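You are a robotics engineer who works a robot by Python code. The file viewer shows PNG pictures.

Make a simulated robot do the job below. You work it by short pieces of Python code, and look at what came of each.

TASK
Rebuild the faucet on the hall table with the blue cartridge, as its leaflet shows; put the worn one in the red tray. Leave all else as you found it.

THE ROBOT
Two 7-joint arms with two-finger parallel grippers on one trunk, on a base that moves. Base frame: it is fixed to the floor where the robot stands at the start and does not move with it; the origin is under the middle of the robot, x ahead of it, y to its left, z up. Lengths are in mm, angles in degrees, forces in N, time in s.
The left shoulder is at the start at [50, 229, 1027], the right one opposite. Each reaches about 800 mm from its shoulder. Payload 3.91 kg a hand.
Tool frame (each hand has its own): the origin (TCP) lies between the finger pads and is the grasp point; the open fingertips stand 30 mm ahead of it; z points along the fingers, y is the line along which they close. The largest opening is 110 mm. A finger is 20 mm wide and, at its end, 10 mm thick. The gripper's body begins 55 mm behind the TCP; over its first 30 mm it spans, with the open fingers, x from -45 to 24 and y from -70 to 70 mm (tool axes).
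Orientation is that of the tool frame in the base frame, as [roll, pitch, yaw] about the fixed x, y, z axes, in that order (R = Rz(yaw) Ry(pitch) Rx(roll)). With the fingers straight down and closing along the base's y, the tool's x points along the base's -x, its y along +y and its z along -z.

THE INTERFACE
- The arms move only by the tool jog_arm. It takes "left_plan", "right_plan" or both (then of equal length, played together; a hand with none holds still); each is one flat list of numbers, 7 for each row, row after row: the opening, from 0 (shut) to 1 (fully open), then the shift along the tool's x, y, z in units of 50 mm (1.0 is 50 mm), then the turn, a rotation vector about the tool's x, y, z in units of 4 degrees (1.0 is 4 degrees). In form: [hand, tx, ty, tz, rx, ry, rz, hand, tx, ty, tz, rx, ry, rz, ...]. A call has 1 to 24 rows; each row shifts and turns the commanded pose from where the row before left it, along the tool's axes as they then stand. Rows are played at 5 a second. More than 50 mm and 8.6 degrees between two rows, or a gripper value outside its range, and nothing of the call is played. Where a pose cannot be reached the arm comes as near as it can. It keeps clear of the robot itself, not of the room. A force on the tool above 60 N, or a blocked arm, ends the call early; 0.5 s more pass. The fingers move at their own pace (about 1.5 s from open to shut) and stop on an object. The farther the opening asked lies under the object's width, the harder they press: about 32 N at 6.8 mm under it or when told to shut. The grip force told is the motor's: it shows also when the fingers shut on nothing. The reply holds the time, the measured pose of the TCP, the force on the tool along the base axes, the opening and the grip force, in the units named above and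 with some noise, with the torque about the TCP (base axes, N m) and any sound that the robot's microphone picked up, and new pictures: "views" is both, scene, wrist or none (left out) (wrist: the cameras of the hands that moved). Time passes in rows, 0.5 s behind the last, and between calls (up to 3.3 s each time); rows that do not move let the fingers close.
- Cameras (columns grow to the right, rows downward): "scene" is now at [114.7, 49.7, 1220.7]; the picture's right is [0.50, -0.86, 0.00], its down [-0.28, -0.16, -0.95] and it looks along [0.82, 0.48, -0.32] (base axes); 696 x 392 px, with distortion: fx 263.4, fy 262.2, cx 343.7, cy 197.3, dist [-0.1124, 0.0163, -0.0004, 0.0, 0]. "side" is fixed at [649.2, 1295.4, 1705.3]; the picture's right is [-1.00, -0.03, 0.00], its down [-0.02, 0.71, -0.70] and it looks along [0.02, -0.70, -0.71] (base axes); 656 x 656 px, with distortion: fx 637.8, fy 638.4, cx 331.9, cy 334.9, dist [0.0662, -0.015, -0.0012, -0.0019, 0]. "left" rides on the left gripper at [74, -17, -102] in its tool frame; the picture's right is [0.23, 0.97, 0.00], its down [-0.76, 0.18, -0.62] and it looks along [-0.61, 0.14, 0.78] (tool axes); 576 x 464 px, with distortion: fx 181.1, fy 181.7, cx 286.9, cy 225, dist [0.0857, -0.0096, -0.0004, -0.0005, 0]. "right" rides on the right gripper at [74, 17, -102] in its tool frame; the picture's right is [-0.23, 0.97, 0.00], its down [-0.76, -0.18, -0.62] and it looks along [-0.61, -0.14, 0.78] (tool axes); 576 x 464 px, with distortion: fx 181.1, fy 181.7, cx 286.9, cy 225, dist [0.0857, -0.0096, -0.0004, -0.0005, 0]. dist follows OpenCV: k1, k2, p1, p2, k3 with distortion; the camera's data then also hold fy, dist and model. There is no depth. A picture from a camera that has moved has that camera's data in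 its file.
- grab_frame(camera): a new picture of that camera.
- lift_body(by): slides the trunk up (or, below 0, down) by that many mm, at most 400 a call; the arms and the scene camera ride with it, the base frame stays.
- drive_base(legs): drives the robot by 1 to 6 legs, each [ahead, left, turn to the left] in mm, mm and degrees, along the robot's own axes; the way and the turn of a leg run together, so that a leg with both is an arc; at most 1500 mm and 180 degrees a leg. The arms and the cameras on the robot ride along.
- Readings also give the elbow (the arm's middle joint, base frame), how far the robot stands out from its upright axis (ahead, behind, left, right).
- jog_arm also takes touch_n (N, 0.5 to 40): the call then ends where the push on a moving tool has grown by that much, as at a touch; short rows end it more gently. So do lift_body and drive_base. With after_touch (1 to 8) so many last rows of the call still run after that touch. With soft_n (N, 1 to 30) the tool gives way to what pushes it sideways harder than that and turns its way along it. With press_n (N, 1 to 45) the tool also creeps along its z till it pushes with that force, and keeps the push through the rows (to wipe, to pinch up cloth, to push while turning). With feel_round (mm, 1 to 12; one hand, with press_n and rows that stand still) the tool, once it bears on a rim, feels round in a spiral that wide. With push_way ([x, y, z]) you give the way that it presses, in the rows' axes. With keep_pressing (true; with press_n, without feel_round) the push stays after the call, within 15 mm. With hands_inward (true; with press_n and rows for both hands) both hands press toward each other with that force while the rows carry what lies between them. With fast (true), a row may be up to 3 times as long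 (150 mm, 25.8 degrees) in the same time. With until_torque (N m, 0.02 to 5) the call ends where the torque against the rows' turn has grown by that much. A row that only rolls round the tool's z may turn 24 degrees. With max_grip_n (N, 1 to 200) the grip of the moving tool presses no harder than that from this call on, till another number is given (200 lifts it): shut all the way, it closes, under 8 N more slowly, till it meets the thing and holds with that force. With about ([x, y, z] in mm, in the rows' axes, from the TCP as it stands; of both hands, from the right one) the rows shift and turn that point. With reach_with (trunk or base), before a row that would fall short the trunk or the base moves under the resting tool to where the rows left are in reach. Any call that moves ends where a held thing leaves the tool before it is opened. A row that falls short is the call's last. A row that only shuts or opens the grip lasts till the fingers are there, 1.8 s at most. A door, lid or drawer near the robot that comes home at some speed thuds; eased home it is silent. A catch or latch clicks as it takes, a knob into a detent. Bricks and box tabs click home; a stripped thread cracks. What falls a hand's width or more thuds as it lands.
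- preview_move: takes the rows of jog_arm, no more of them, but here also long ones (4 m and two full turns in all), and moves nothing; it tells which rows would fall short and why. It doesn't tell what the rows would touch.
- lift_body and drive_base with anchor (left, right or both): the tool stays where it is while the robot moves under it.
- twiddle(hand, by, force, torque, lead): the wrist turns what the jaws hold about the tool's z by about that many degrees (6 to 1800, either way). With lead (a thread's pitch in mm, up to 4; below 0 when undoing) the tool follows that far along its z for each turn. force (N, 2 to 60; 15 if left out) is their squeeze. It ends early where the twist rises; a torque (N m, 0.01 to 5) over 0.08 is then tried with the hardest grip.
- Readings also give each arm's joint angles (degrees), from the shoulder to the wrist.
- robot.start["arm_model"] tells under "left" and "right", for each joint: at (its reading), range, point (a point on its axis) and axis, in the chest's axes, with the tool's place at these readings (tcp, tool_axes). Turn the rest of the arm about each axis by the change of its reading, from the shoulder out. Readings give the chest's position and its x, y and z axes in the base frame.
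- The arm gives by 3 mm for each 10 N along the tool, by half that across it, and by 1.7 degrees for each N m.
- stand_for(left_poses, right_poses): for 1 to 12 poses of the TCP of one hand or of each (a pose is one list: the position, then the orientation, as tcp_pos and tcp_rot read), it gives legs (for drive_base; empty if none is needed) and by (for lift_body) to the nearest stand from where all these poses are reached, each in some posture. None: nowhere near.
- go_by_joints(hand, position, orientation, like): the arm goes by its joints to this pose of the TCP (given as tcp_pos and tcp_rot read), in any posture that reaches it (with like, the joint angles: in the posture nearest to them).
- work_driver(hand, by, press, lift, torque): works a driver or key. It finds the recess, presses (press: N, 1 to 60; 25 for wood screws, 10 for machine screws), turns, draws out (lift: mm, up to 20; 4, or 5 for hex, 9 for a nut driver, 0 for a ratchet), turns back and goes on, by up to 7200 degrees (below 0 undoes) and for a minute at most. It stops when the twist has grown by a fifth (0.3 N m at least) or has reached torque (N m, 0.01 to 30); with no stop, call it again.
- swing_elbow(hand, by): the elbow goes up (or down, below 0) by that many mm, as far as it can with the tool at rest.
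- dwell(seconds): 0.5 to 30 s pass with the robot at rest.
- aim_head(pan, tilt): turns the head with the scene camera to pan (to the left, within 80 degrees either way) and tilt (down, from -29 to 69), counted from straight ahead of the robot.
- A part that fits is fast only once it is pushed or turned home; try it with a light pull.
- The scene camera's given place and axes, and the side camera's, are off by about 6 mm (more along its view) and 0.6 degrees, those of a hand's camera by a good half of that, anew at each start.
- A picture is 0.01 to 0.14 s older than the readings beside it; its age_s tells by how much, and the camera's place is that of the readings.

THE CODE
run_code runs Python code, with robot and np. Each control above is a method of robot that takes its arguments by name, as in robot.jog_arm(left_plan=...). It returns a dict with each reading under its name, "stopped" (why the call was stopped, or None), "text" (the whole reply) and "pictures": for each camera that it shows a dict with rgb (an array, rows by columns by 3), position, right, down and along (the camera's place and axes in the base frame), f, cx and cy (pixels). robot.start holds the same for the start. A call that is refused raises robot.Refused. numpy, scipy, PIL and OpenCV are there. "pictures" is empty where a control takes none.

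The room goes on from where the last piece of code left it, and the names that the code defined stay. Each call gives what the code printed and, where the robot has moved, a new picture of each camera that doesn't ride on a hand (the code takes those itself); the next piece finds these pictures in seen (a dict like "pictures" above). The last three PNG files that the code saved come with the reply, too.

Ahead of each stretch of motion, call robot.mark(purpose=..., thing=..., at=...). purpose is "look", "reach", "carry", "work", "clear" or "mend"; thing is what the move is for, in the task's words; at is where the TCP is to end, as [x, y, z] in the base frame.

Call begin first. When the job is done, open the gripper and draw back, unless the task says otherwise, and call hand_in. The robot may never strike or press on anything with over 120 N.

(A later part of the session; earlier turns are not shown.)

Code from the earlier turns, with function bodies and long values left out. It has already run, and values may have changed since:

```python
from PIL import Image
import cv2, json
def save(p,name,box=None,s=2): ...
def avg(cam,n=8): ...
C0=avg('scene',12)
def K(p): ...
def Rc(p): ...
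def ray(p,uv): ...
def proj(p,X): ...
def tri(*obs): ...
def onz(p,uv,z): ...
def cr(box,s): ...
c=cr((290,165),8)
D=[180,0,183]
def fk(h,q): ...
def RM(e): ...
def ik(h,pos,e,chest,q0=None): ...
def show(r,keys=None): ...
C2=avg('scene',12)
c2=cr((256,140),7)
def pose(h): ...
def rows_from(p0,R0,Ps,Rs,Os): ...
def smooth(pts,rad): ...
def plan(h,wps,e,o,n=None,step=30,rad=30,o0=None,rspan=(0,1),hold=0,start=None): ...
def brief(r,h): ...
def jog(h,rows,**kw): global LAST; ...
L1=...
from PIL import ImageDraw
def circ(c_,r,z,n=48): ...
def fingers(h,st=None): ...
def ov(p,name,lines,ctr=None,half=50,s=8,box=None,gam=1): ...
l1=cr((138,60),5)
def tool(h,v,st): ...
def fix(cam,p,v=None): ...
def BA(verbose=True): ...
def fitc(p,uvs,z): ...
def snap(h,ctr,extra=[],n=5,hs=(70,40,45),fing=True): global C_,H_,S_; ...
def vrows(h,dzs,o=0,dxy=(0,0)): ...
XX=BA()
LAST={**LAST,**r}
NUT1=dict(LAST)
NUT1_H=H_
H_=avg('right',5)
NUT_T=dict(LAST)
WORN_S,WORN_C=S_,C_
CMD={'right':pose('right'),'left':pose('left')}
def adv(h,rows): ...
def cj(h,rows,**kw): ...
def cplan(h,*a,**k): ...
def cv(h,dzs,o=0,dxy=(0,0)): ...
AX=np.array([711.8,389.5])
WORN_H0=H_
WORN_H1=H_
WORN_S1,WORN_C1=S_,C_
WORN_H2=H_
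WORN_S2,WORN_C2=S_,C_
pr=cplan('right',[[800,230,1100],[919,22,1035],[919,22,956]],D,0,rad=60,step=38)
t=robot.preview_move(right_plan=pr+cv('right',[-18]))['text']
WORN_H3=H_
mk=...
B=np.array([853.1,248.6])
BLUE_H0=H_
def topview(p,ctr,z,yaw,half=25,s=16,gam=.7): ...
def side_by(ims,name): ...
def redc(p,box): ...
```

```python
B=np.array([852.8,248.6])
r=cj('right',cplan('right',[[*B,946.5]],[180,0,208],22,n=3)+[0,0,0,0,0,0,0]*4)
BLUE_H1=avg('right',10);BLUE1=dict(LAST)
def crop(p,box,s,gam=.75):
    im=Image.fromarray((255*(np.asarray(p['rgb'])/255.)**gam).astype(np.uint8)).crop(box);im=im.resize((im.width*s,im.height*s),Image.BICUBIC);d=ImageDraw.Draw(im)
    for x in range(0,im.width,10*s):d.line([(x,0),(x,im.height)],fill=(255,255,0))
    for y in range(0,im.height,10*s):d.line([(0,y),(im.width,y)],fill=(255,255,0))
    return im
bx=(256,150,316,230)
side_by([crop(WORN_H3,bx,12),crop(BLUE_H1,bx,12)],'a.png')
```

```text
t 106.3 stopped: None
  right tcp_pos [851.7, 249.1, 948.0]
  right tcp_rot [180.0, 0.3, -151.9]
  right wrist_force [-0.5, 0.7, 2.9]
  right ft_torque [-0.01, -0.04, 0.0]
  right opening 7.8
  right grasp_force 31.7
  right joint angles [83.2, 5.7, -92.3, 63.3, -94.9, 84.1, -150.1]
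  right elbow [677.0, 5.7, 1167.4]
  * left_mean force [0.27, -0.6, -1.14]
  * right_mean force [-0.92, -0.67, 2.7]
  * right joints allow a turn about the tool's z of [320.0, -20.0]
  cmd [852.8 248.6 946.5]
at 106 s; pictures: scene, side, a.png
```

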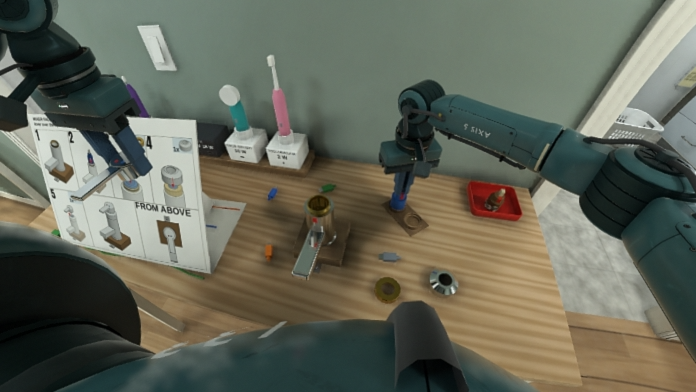

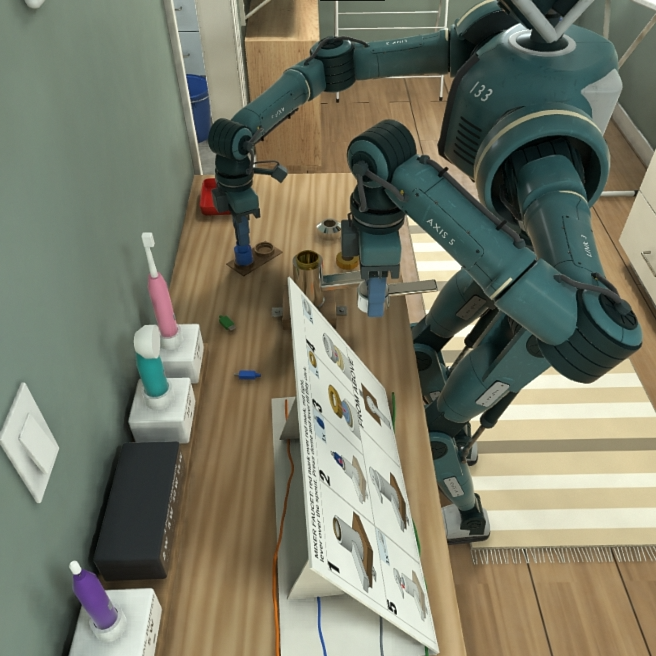

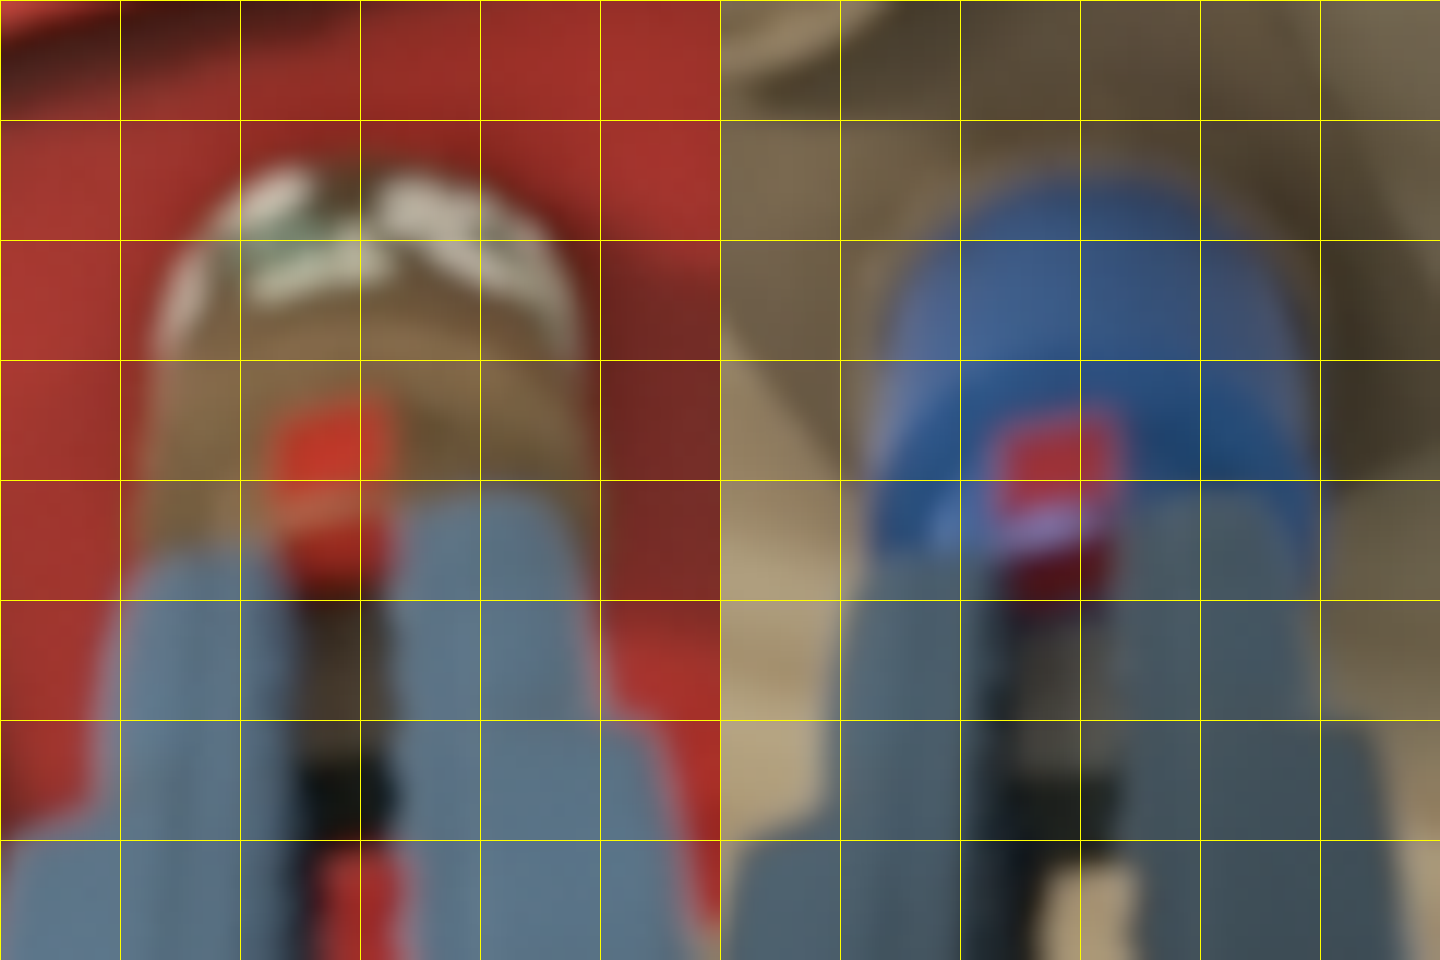

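```python
robot.mark(purpose='carry',thing='blue cartridge',at=[711.4,389.3,1041])
pr=cv('right',[3,6,11]);c_save=CMD['right'];adv('right',pr)
pr+=cplan('right',[[*B,1030],[780,320,1112],[711.6,389.3,1112],[711.6,389.3,1088]],D,0,rad=40,step=30);CMD['right']=c_save
r=cj('right',pr)
BLUE_H2=avg('right',10);BLUE2=dict(LAST);S_=avg('side',10);C_=avg('scene',10)
bx=(256,140,316,220)
side_by([crop(WORN_H2,bx,12),crop(BLUE_H2,bx,12)],'a.png')
side_by([crop(WORN_S2,(282,215,332,285),14),crop(S_,(282,215,332,285),14)],'b.png')
side_by([crop(WORN_C2,(292,160,342,230),14),crop(C_,(292,160,342,230),14)],'c.png')
```

```text
t 110.1 stopped: None
  right tcp_pos [709.9, 387.2, 1088.2]
  right tcp_rot [179.9, 0.0, -176.9]
  right wrist_force [0.4, -1.0, -0.6]
  right ft_torque [0.02, -0.01, 0.01]
  right opening 7.8
  right grasp_force 31.8
  right joint angles [97.1, -10.1, -84.6, 74.9, -84.3, 95.6, -97.5]
  right elbow [667.1, 88.5, 1247.1]
  * right joints allow a turn about the tool's z of [270.0, -70.0]
  cmd [ 711.6  389.3 1088. ]
at 110 s; pictures: scene, side, a.png, b.png, c.png
```

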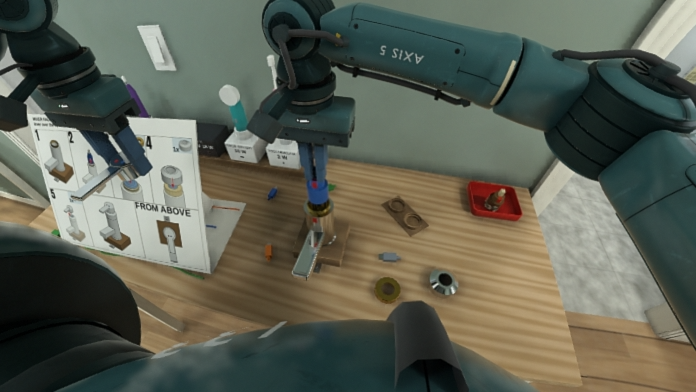

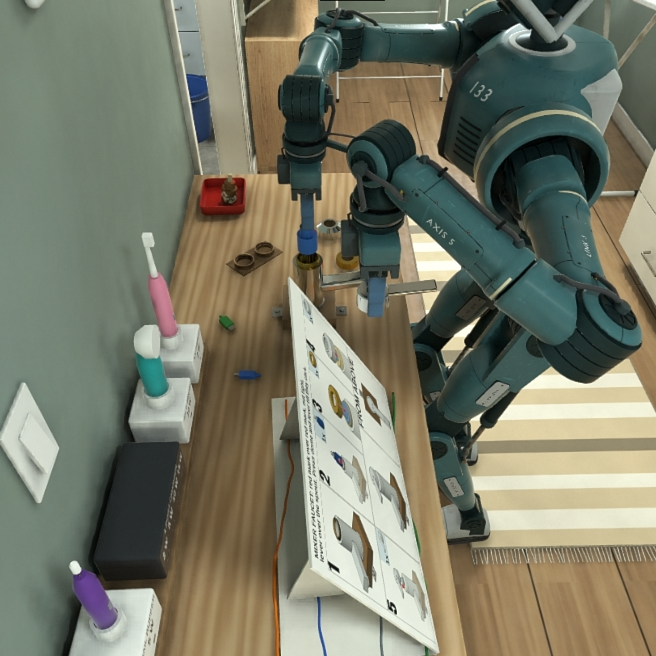

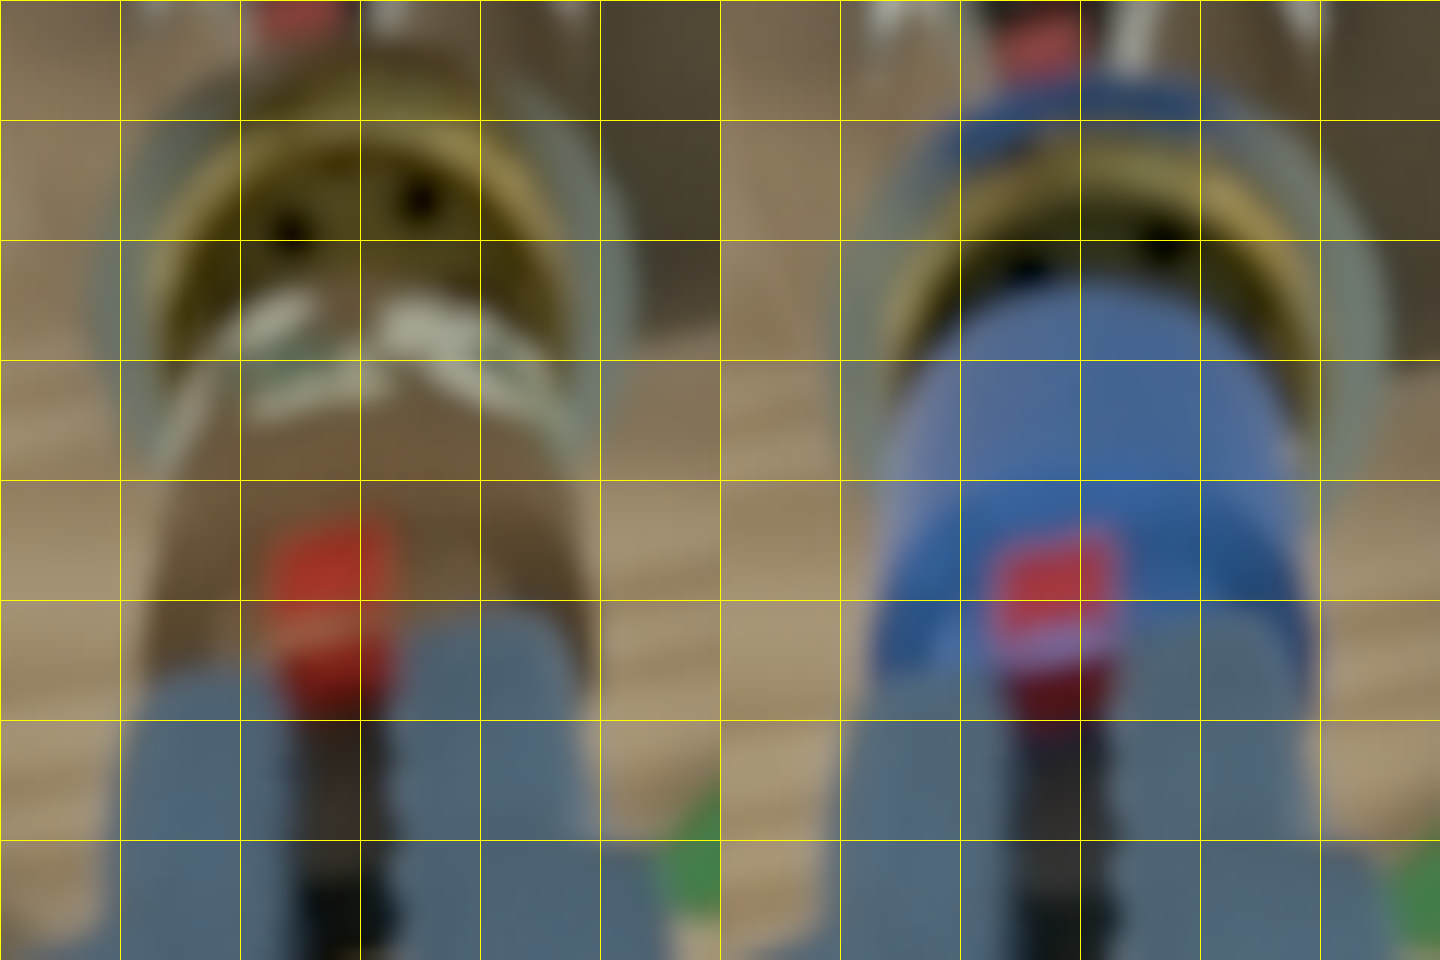

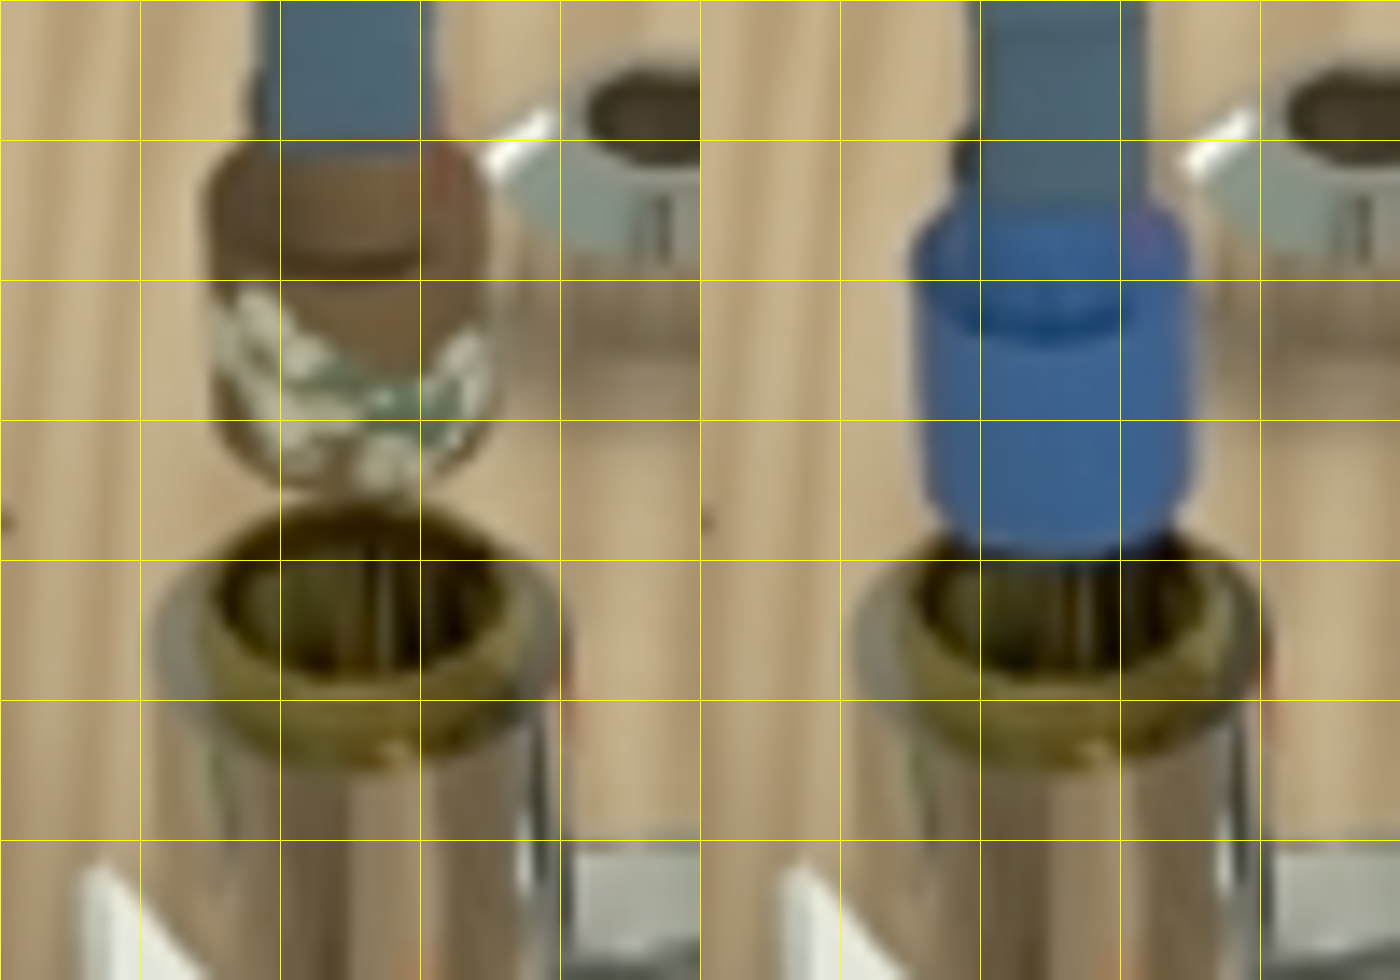

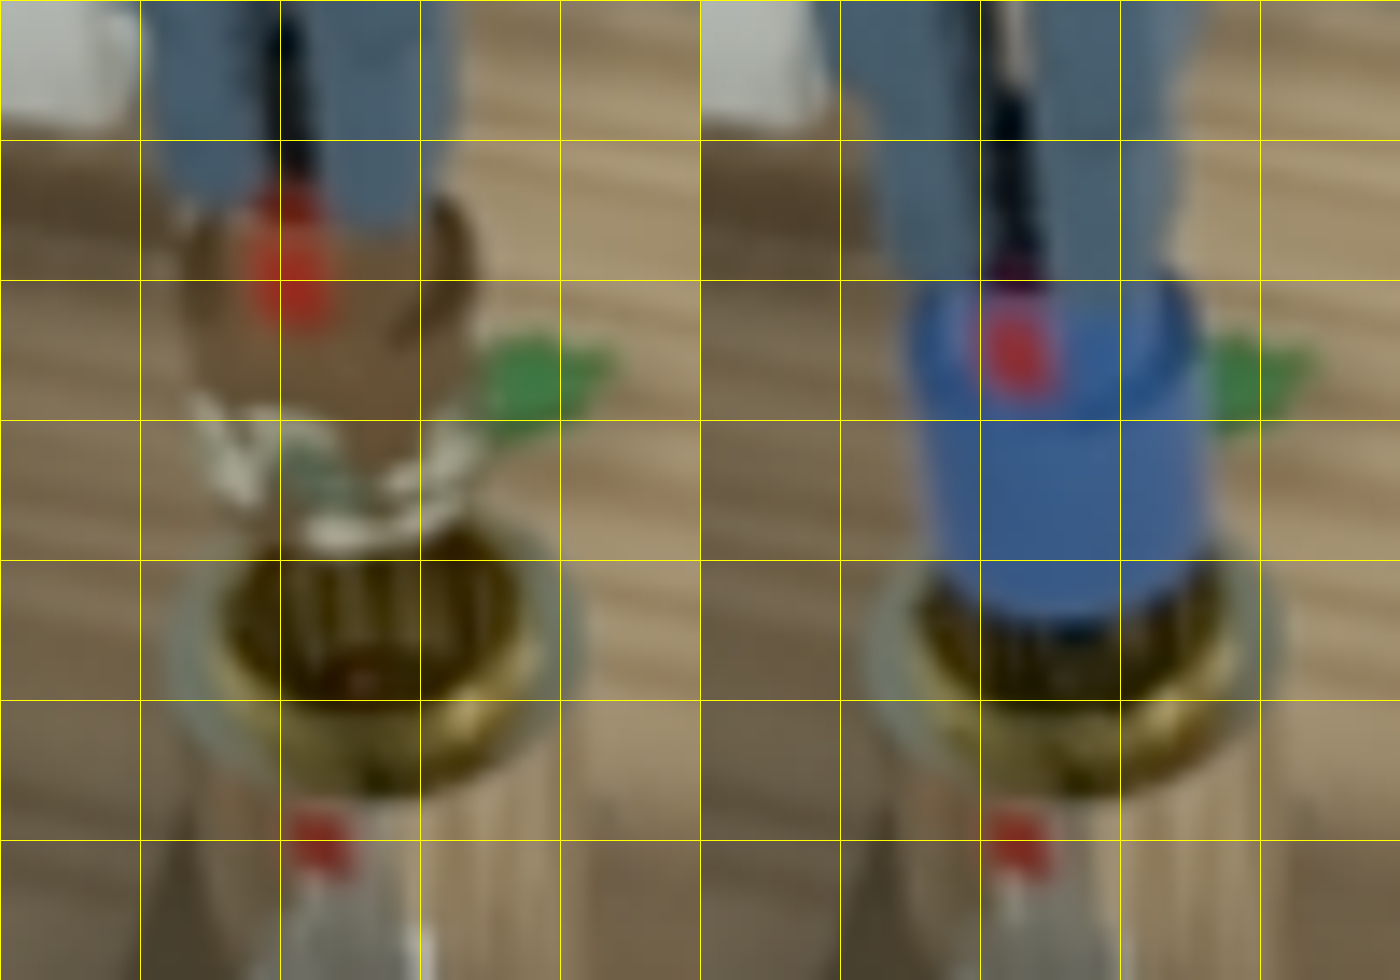

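```python
r=cj('right',cv('right',[-3,-2.5,-2],dxy=(0.2,0.8)))
```

```text
t 111.1 stopped: None
  right tcp_pos [710.2, 389.2, 1081.1]
  right tcp_rot [179.9, 0.0, -176.9]
  right wrist_force [-0.8, 0.5, 0.2]
  right ft_torque [0.0, 0.02, -0.03]
  right opening 7.8
  right grasp_force 32.2
  right joint angles [96.4, -10.2, -85.2, 75.0, -84.8, 94.9, -97.5]
  right elbow [663.6, 93.7, 1244.6]
  * right joints allow a turn about the tool's z of [270.0, -70.0]
  cmd [ 711.8  390.1 1080.5]
at 111 s; pictures: scene, side
```

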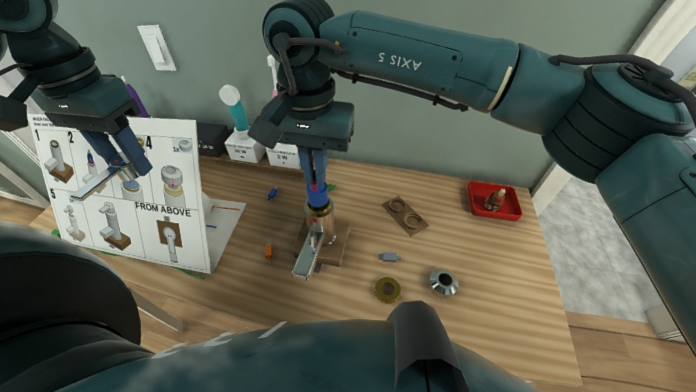

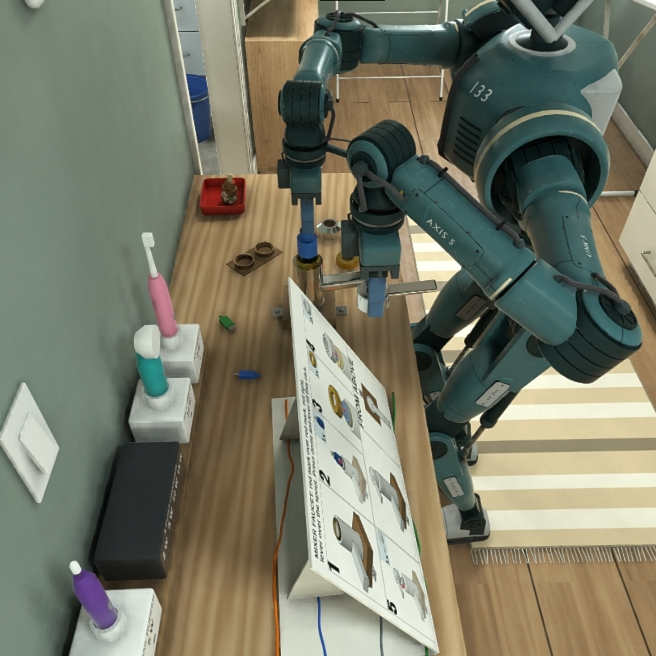

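```python
r=cj('right',cv('right',[-2,-2,-2,-2,-3,-4,-4,-4,-4,-4,-3,-2,-2,-1.5,-1.5,-1.5,-1.5]),touch_n=7)
BLUE_H3=avg('right',10);BLUE3=dict(LAST);S_=avg('side',10);C_=avg('scene',10)
bx=(256,150,316,230)
side_by([crop(WORN_H1,bx,12),crop(BLUE_H3,bx,12)],'a.png')
side_by([crop(WORN_S1,(282,215,332,285),14),crop(S_,(282,215,332,285),14)],'b.png')
side_by([crop(WORN_C1,(292,160,342,230),14),crop(C_,(292,160,342,230),14)],'c.png')
```

```text
t 115.2 stopped: stopped in row 17 (right hand): the force on the tool changed by as much as was asked; the commanded pose now lies on the row's line, as far along as the tool got
  right tcp_pos [711.6, 388.5, 1042.6]
  right tcp_rot [179.9, 0.1, -176.9]
  right wrist_force [-0.1, 0.3, 1.6]
  right ft_torque [-0.02, -0.01, 0.01]
  right opening 7.8
  right grasp_force 32.3
  right joint angles [92.9, -10.1, -88.5, 75.8, -87.5, 91.4, -97.2]
  right elbow [668.0, 89.6, 1223.1]
  * right joints allow a turn about the tool's z of [270.0, -70.0]
  * stopped in row 17 (right hand) the force on the tool changed by as much as was asked; the commanded pose now lies on the row's line, as far along as the tool got
  cmd [ 711.6  388.5 1042.6]
at 115 s; pictures: scene, side, a.png, b.png, c.png
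```

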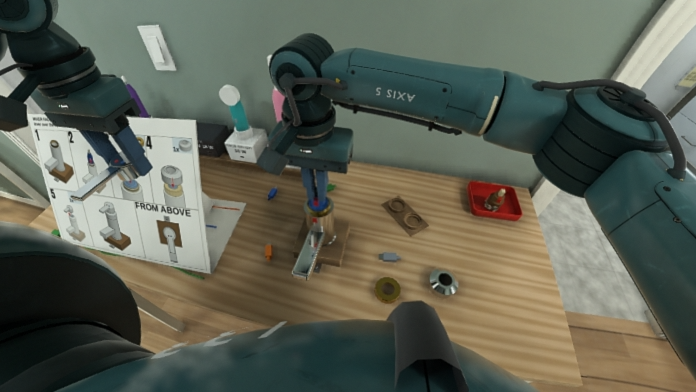

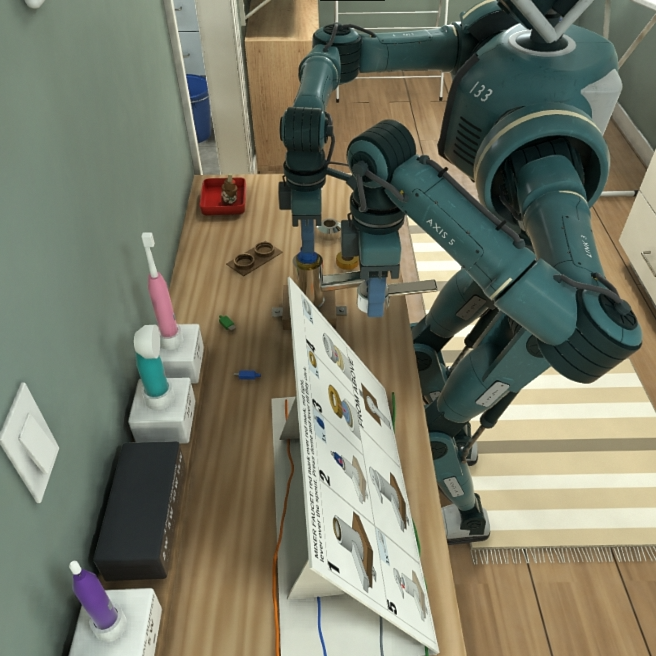

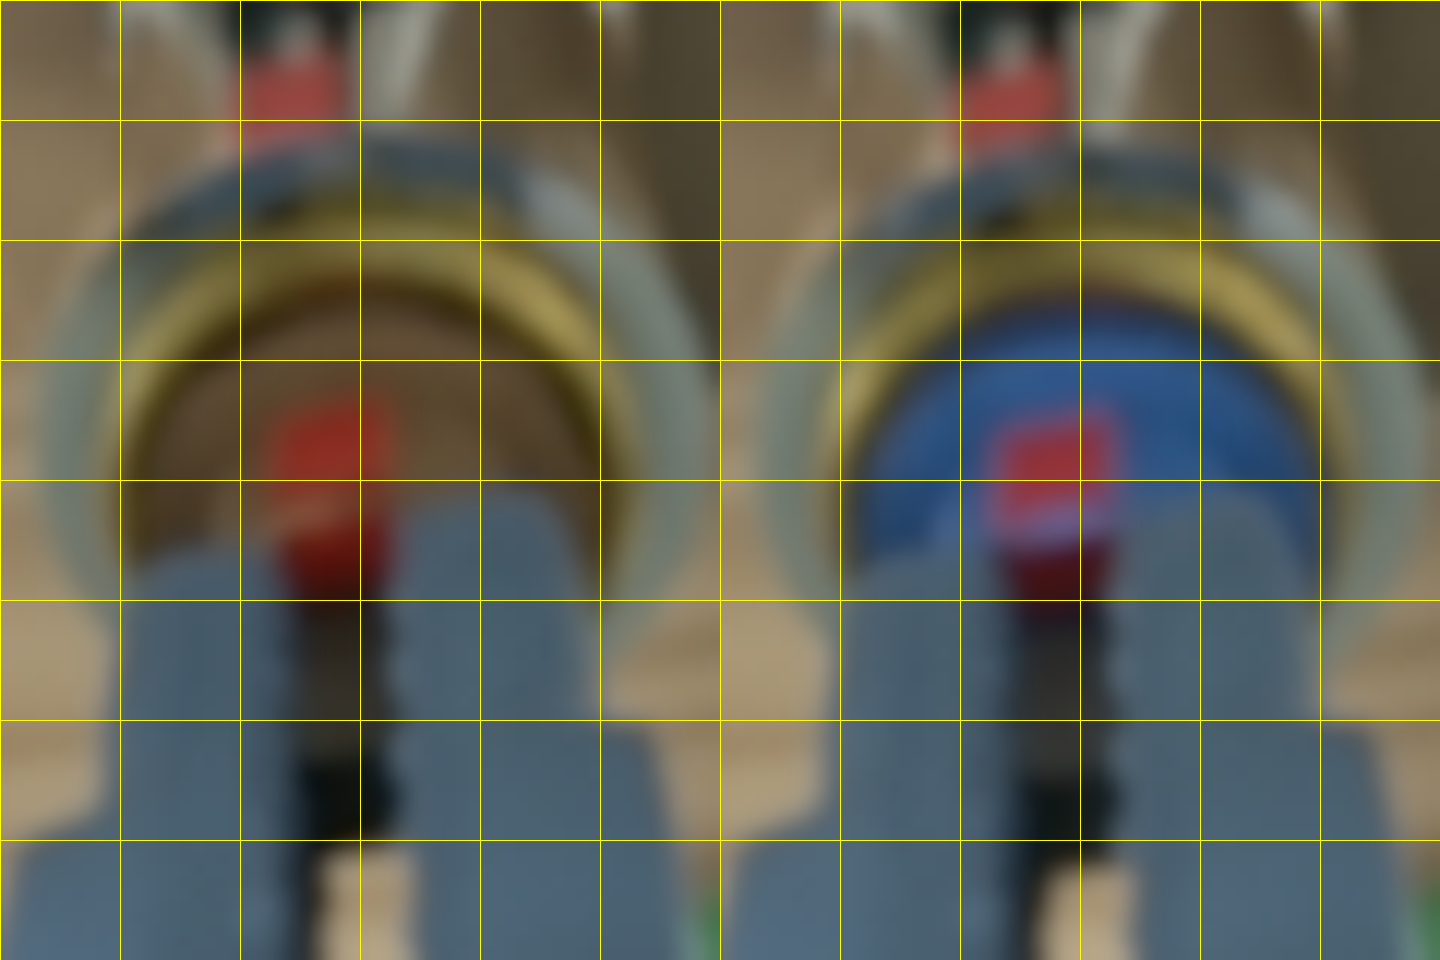

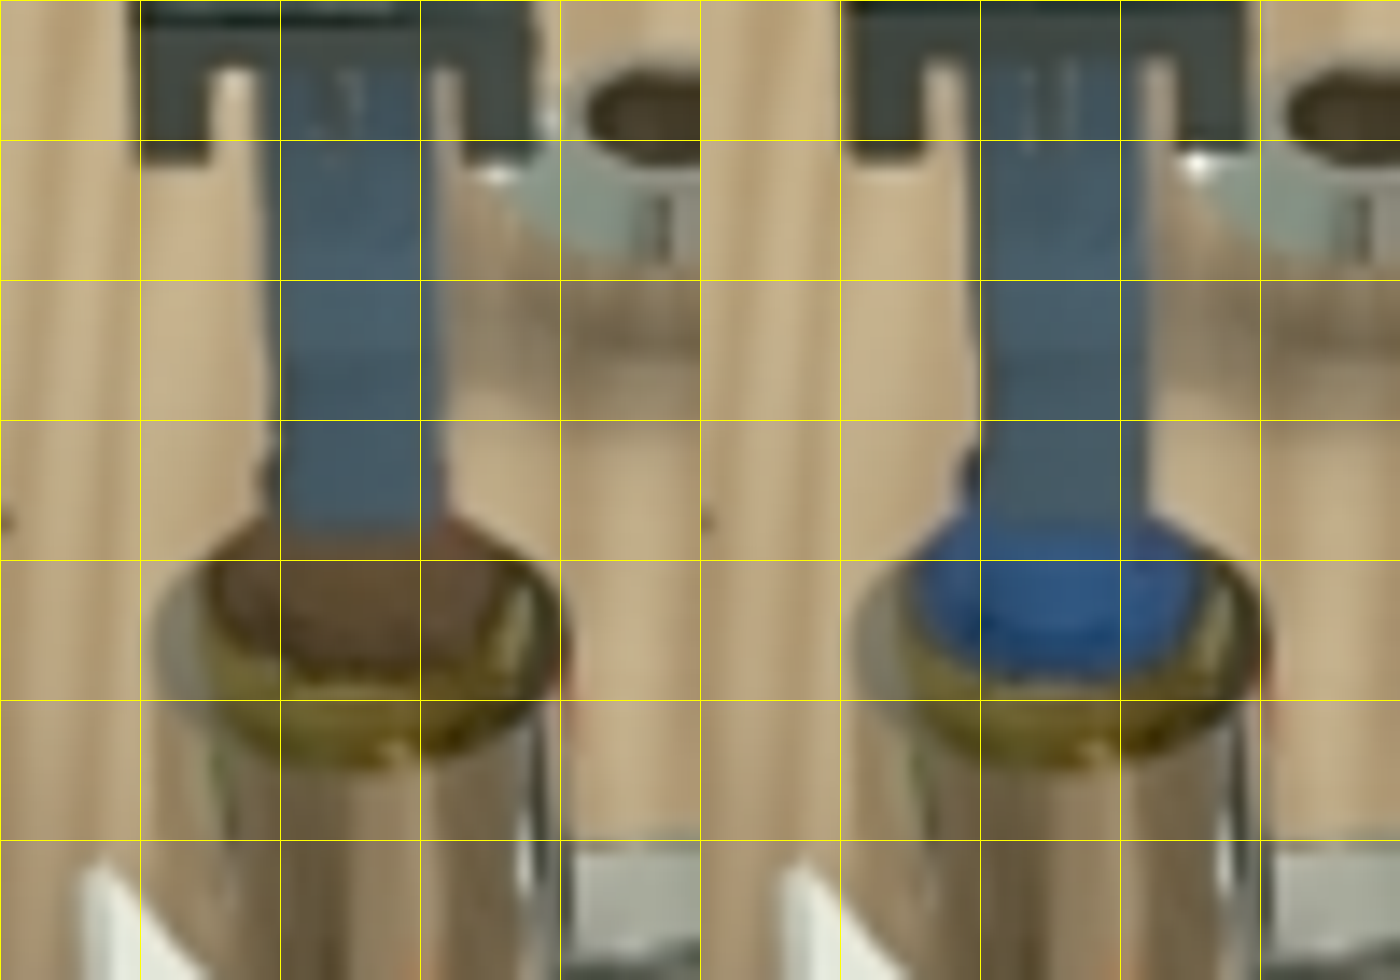

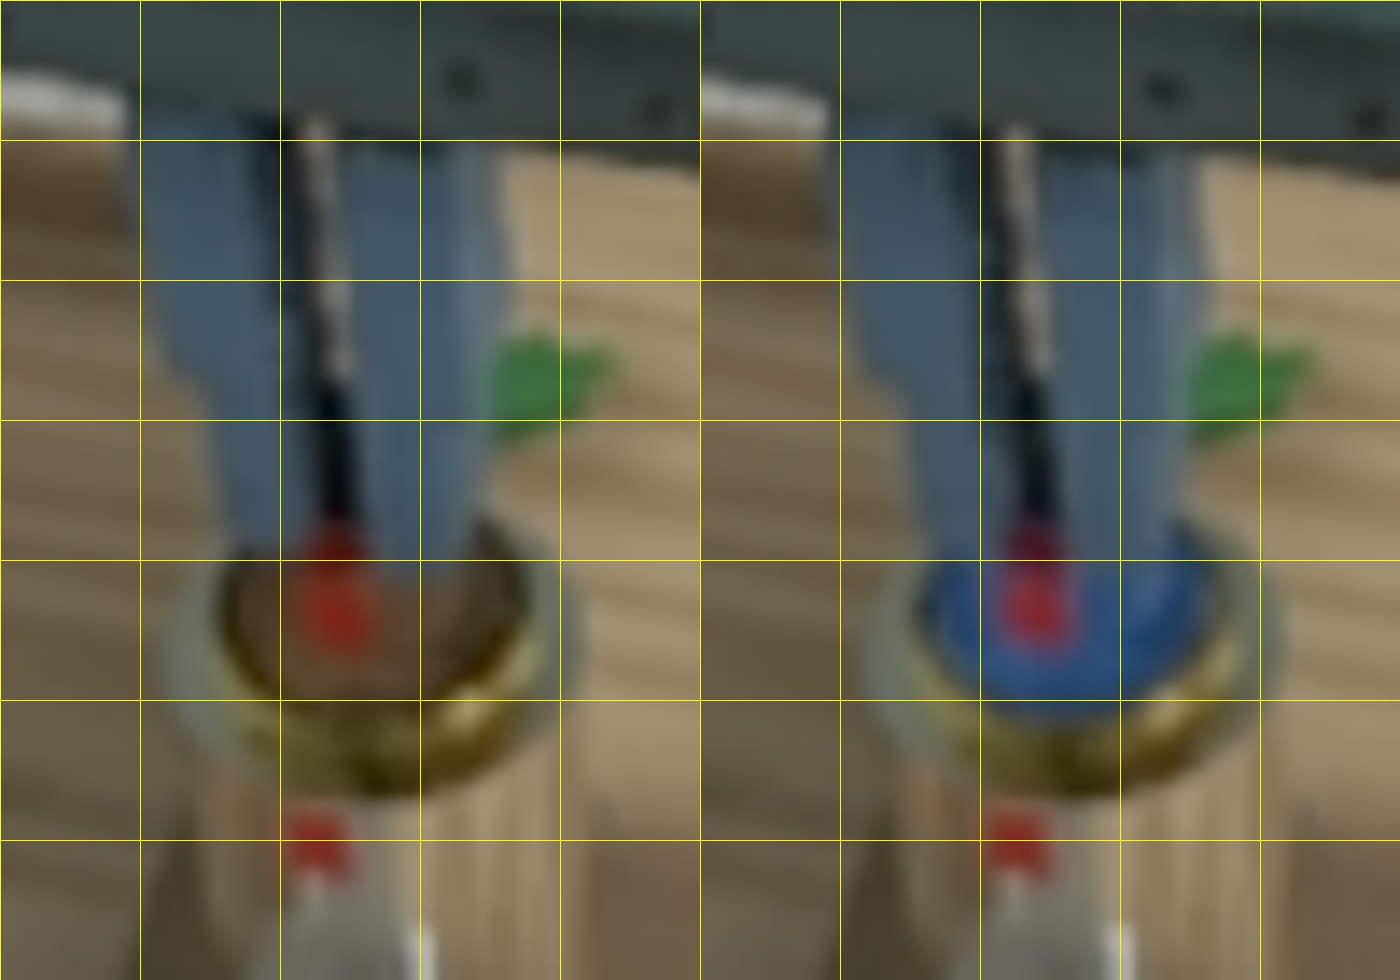

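```python
AX=np.array([712.0,389.2])
def intool(st,h,X): return RM(st[h+'_tcp_rot']).T@(np.array(X)-np.array(st[h+'_tcp_pos']))
v=intool(NUT1,'right',[*AX,1002]);N=tool('right',v,NUT_T);print(v,N)
robot.mark(purpose='clear',thing='blue cartridge',at=[711.6,388.5,1076])
r=cj('right',[26/110,0,0,0,0,0,0]*2+cv('right',[6,12,16],30))
BL_H4=avg('right',6);BL4=dict(LAST)
robot.mark(purpose='reach',thing='nut',at=[N[0],N[1],891])
NE=[180,0,233.6]
r=cj('right',cplan('right',[[690,330,1085],[N[0],N[1],1000],[N[0],N[1],912]],NE,64,rad=45,step=34))
S_=avg('side',12);C_=avg('scene',12);H_=avg('right',6)
side_by([crop(WORN_S,(282,215,332,285),14),crop(S_,(282,215,332,285),14)],'b.png')
side_by([crop(WORN_C,(292,160,342,230),14),crop(C_,(292,160,342,230),14)],'c.png')
ov(fix('right',H_),'a.png',fingers('right')+[circ(N,23.5,873.5)],N,70,7)
```

```text
[ 0.78999388  0.07518047 25.29901693] [640.40052466 235.39877873 865.3       ]
t 116.8 stopped: None
  right tcp_pos [710.4, 389.7, 1076.5]
  right tcp_rot [179.9, 0.1, -176.9]
  right wrist_force [0.0, 0.1, -0.9]
  right ft_torque [-0.03, -0.02, -0.01]
  right opening 29.9
  right grasp_force 0.2
  right joint angles [96.1, -10.3, -85.7, 74.8, -85.1, 94.4, -97.7]
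  right elbow [666.2, 92.8, 1240.9]
  * right joints allow a turn about the tool's z of [270.0, -70.0]
  cmd [ 711.6  388.5 1076.6]
t 119.6 stopped: None
  right tcp_pos [640.5, 235.6, 910.8]
  right tcp_rot [179.9, -0.1, -126.5]
  right wrist_force [0.7, -0.9, -0.7]
  right ft_torque [-0.01, 0.03, 0.01]
  right opening 63.7
  right grasp_force 0.0
  right joint angles [79.9, 17.9, -100.8, 114.3, -104.6, 81.4, -135.2]
  right elbow [665.7, -61.2, 1150.3]
  * right joints allow a turn about the tool's z of [320.0, -40.0]
  cmd [640.4 235.4 912. ]
a.png (213, 125, 353, 265) 7
at 120 s; pictures: scene, side, b.png, c.png, a.png
```

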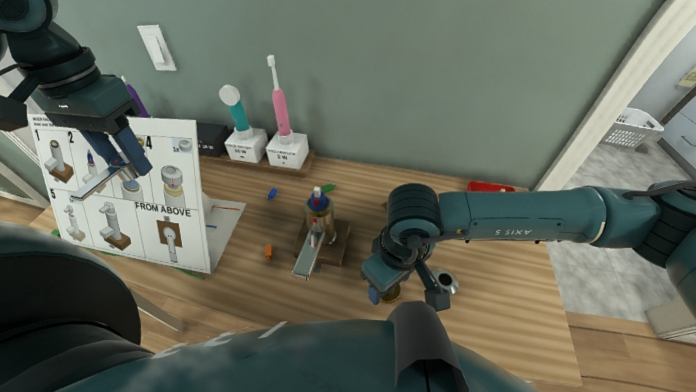

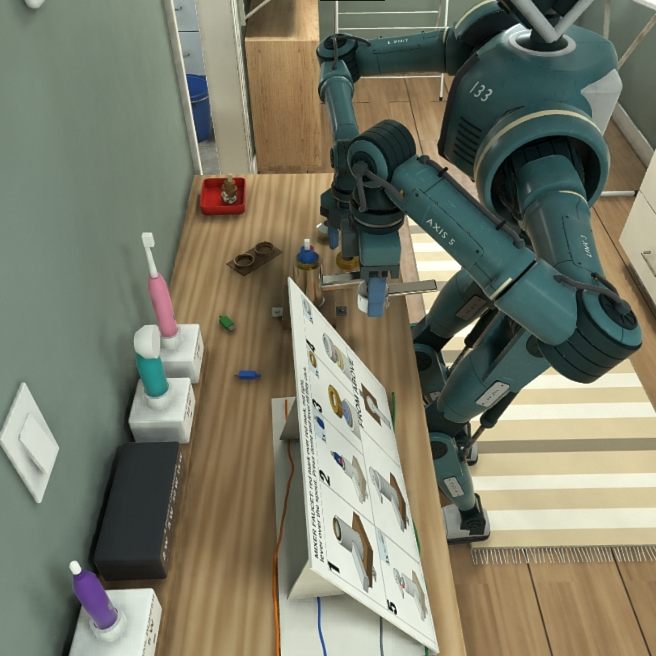

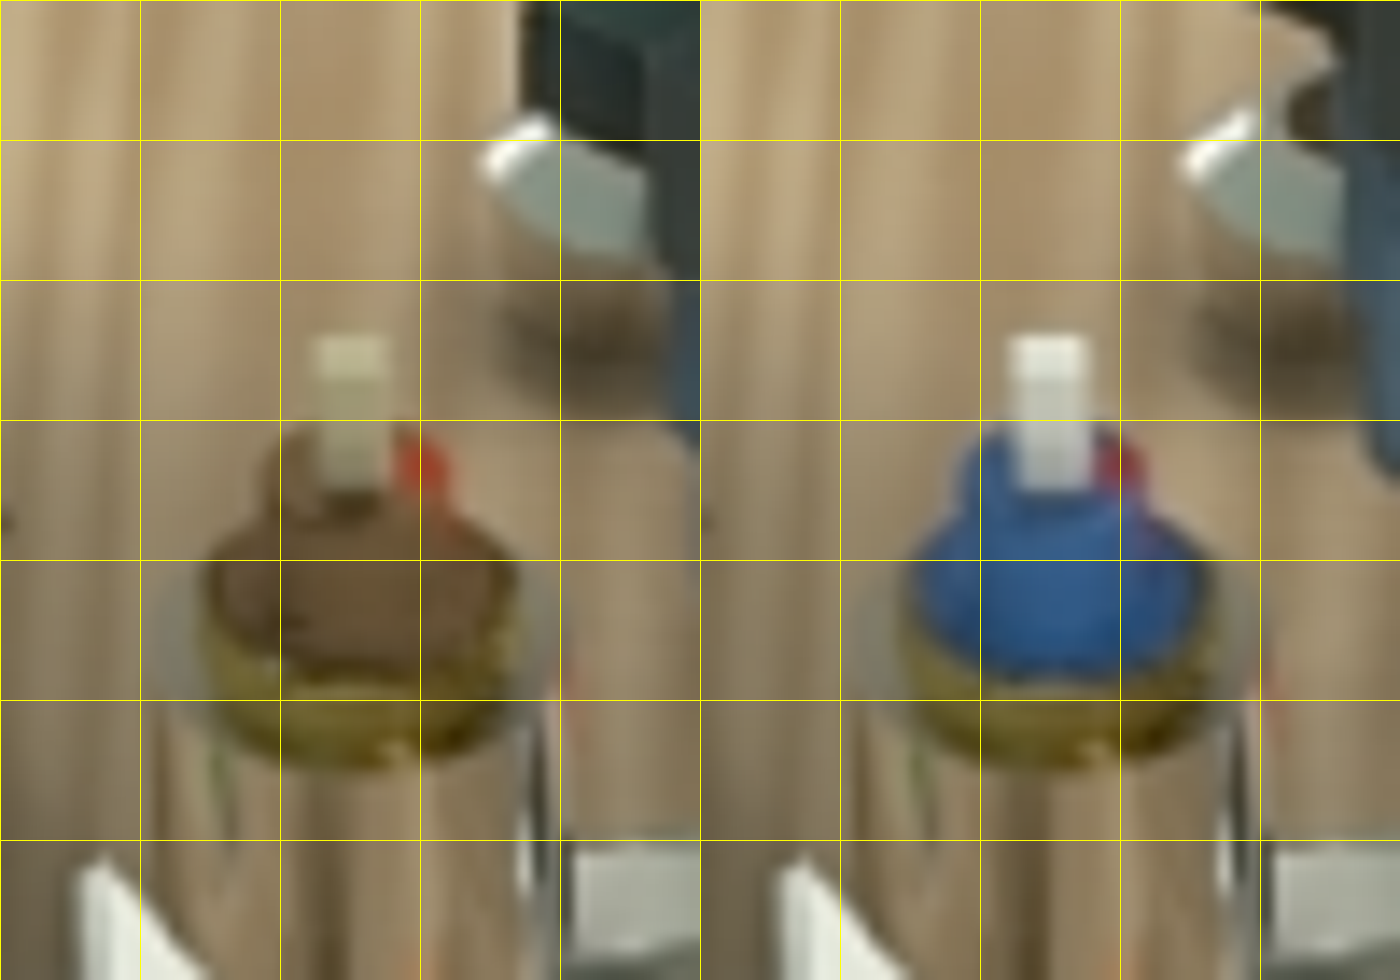

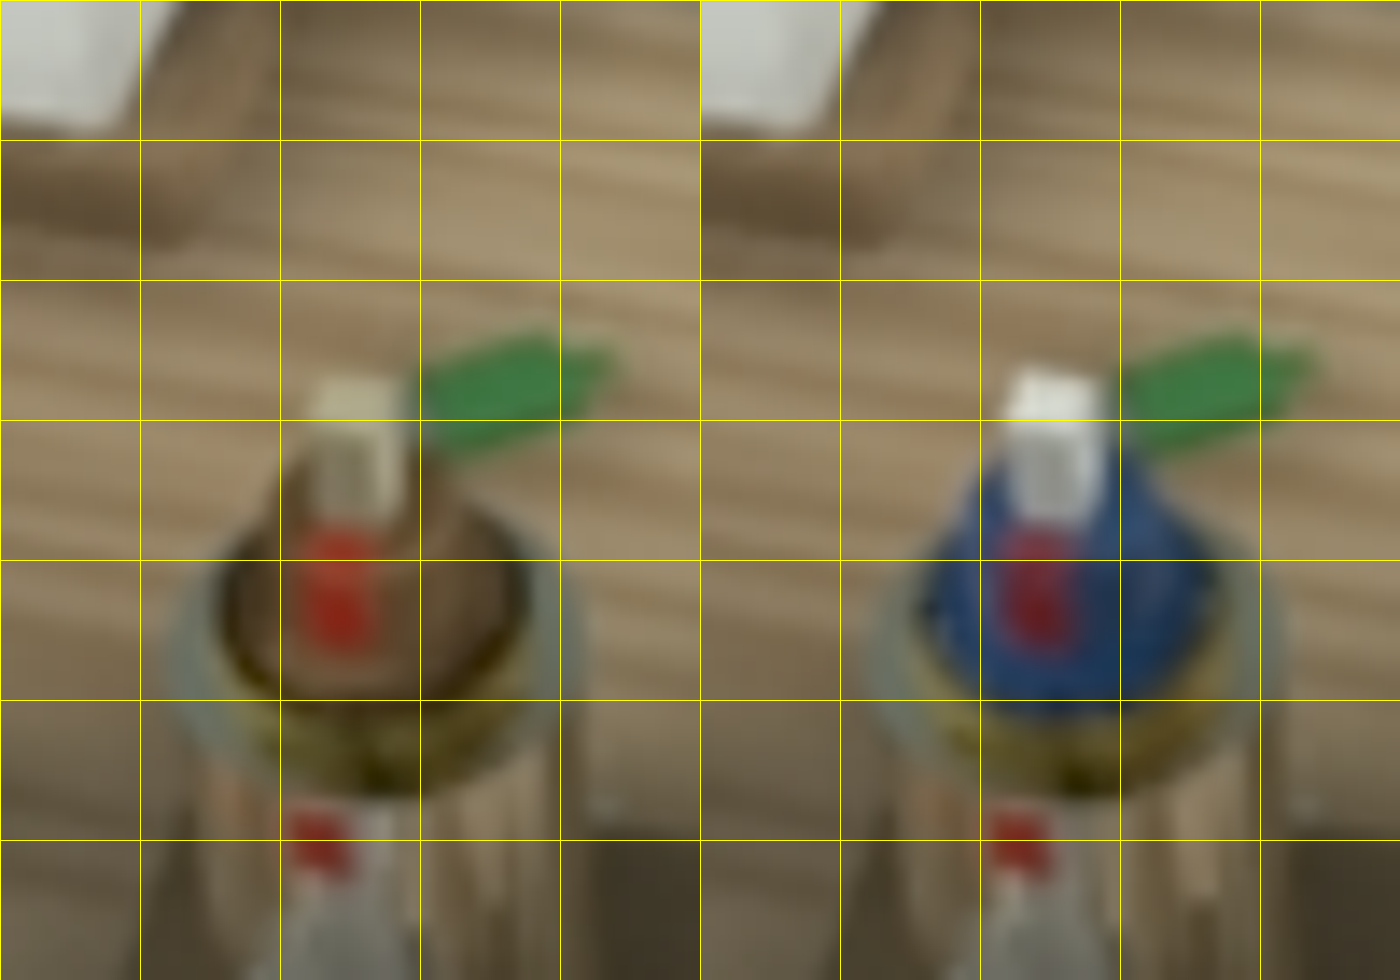

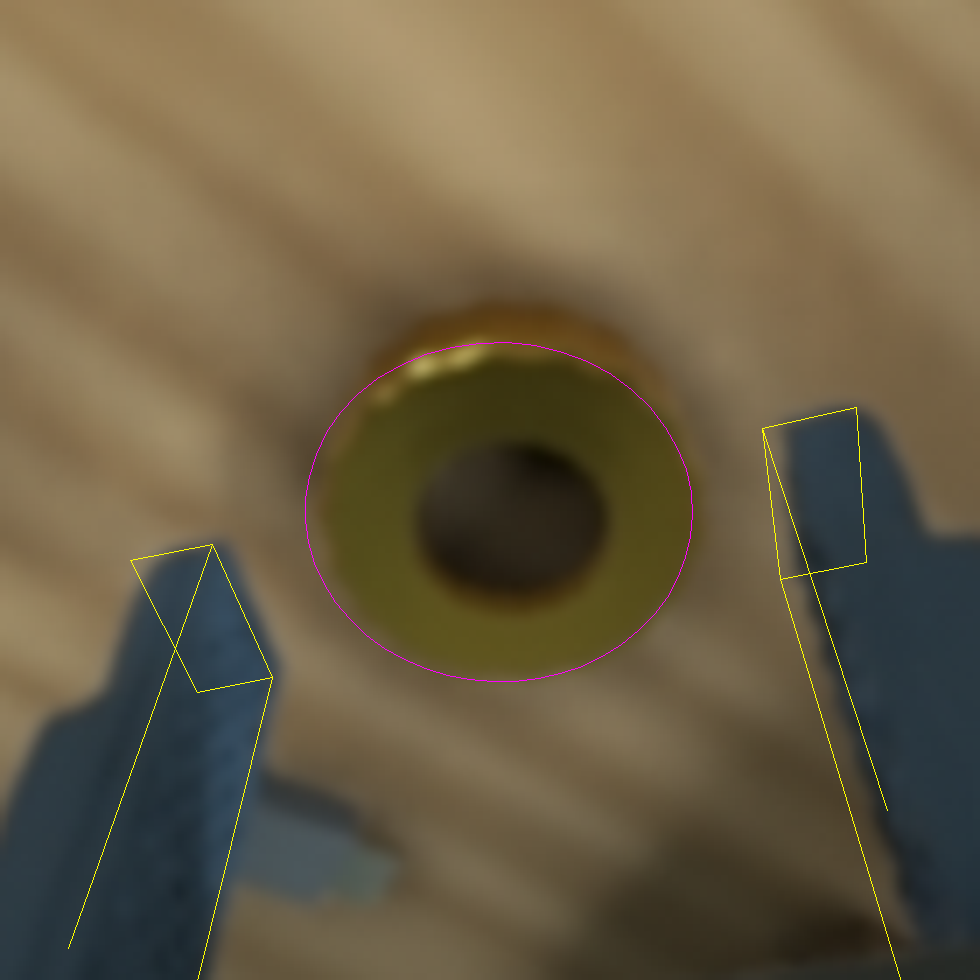

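```python
BLUE_S,BLUE_C=S_,C_
r=cj('right',cplan('right',[[N[0],N[1],891]],NE,60,n=3)+[0,0,0,0,0,0,0]*4)
NUT3=dict(LAST)
if 45<r['right_opening']<50:
    robot.mark(purpose='carry',thing='nut',at=[*AX,1023])
    r=cj('right',cplan('right',[[N[0],N[1],1000],[695,350,1095],[*AX,1095],[*AX,1070]],NE,0,rad=45,step=32))
    NUT4_H=avg('right',8);S_=avg('side',8);C_=avg('scene',8)
    bx=(246,150,326,250)
    side_by([crop(NUT1_H,bx,9),crop(NUT4_H,bx,9)],'a.png')
    side_by([crop(S_,(277,205,337,285),12),crop(C_,(287,150,347,230),12)],'b.png')
```

```text
t 121.8 stopped: None
  right tcp_pos [638.9, 236.5, 891.1]
  right tcp_rot [180.0, -0.1, -126.3]
  right wrist_force [-0.3, -0.3, 0.5]
  right ft_torque [-0.04, 0.0, 0.01]
  right opening 47.9
  right grasp_force 31.8
  right joint angles [77.9, 17.5, -102.7, 112.7, -107.2, 79.7, -135.5]
  right elbow [657.6, -58.7, 1139.9]
  * left_mean force [0.18, -0.02, -0.97]
  * right_mean force [0.0, -0.04, 0.1]
  * right joints allow a turn about the tool's z of [330.0, -40.0]
  cmd [640.4 235.4 891. ]
t 125.1 stopped: None
  right tcp_pos [709.4, 389.3, 1070.0]
  right tcp_rot [180.0, -0.1, -126.3]
  right wrist_force [-0.1, 0.2, -0.2]
  right ft_torque [0.01, 0.0, 0.0]
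  right opening 47.9
  right grasp_force 31.7
  right joint angles [95.3, -10.6, -86.1, 74.6, -85.7, 94.2, -148.1]
  right elbow [670.4, 94.0, 1237.1]
  * right joints allow a turn about the tool's z of [320.0, -20.0]
  cmd [ 712.   389.2 1070. ]
at 125 s; pictures: scene, side, a.png, b.png
```

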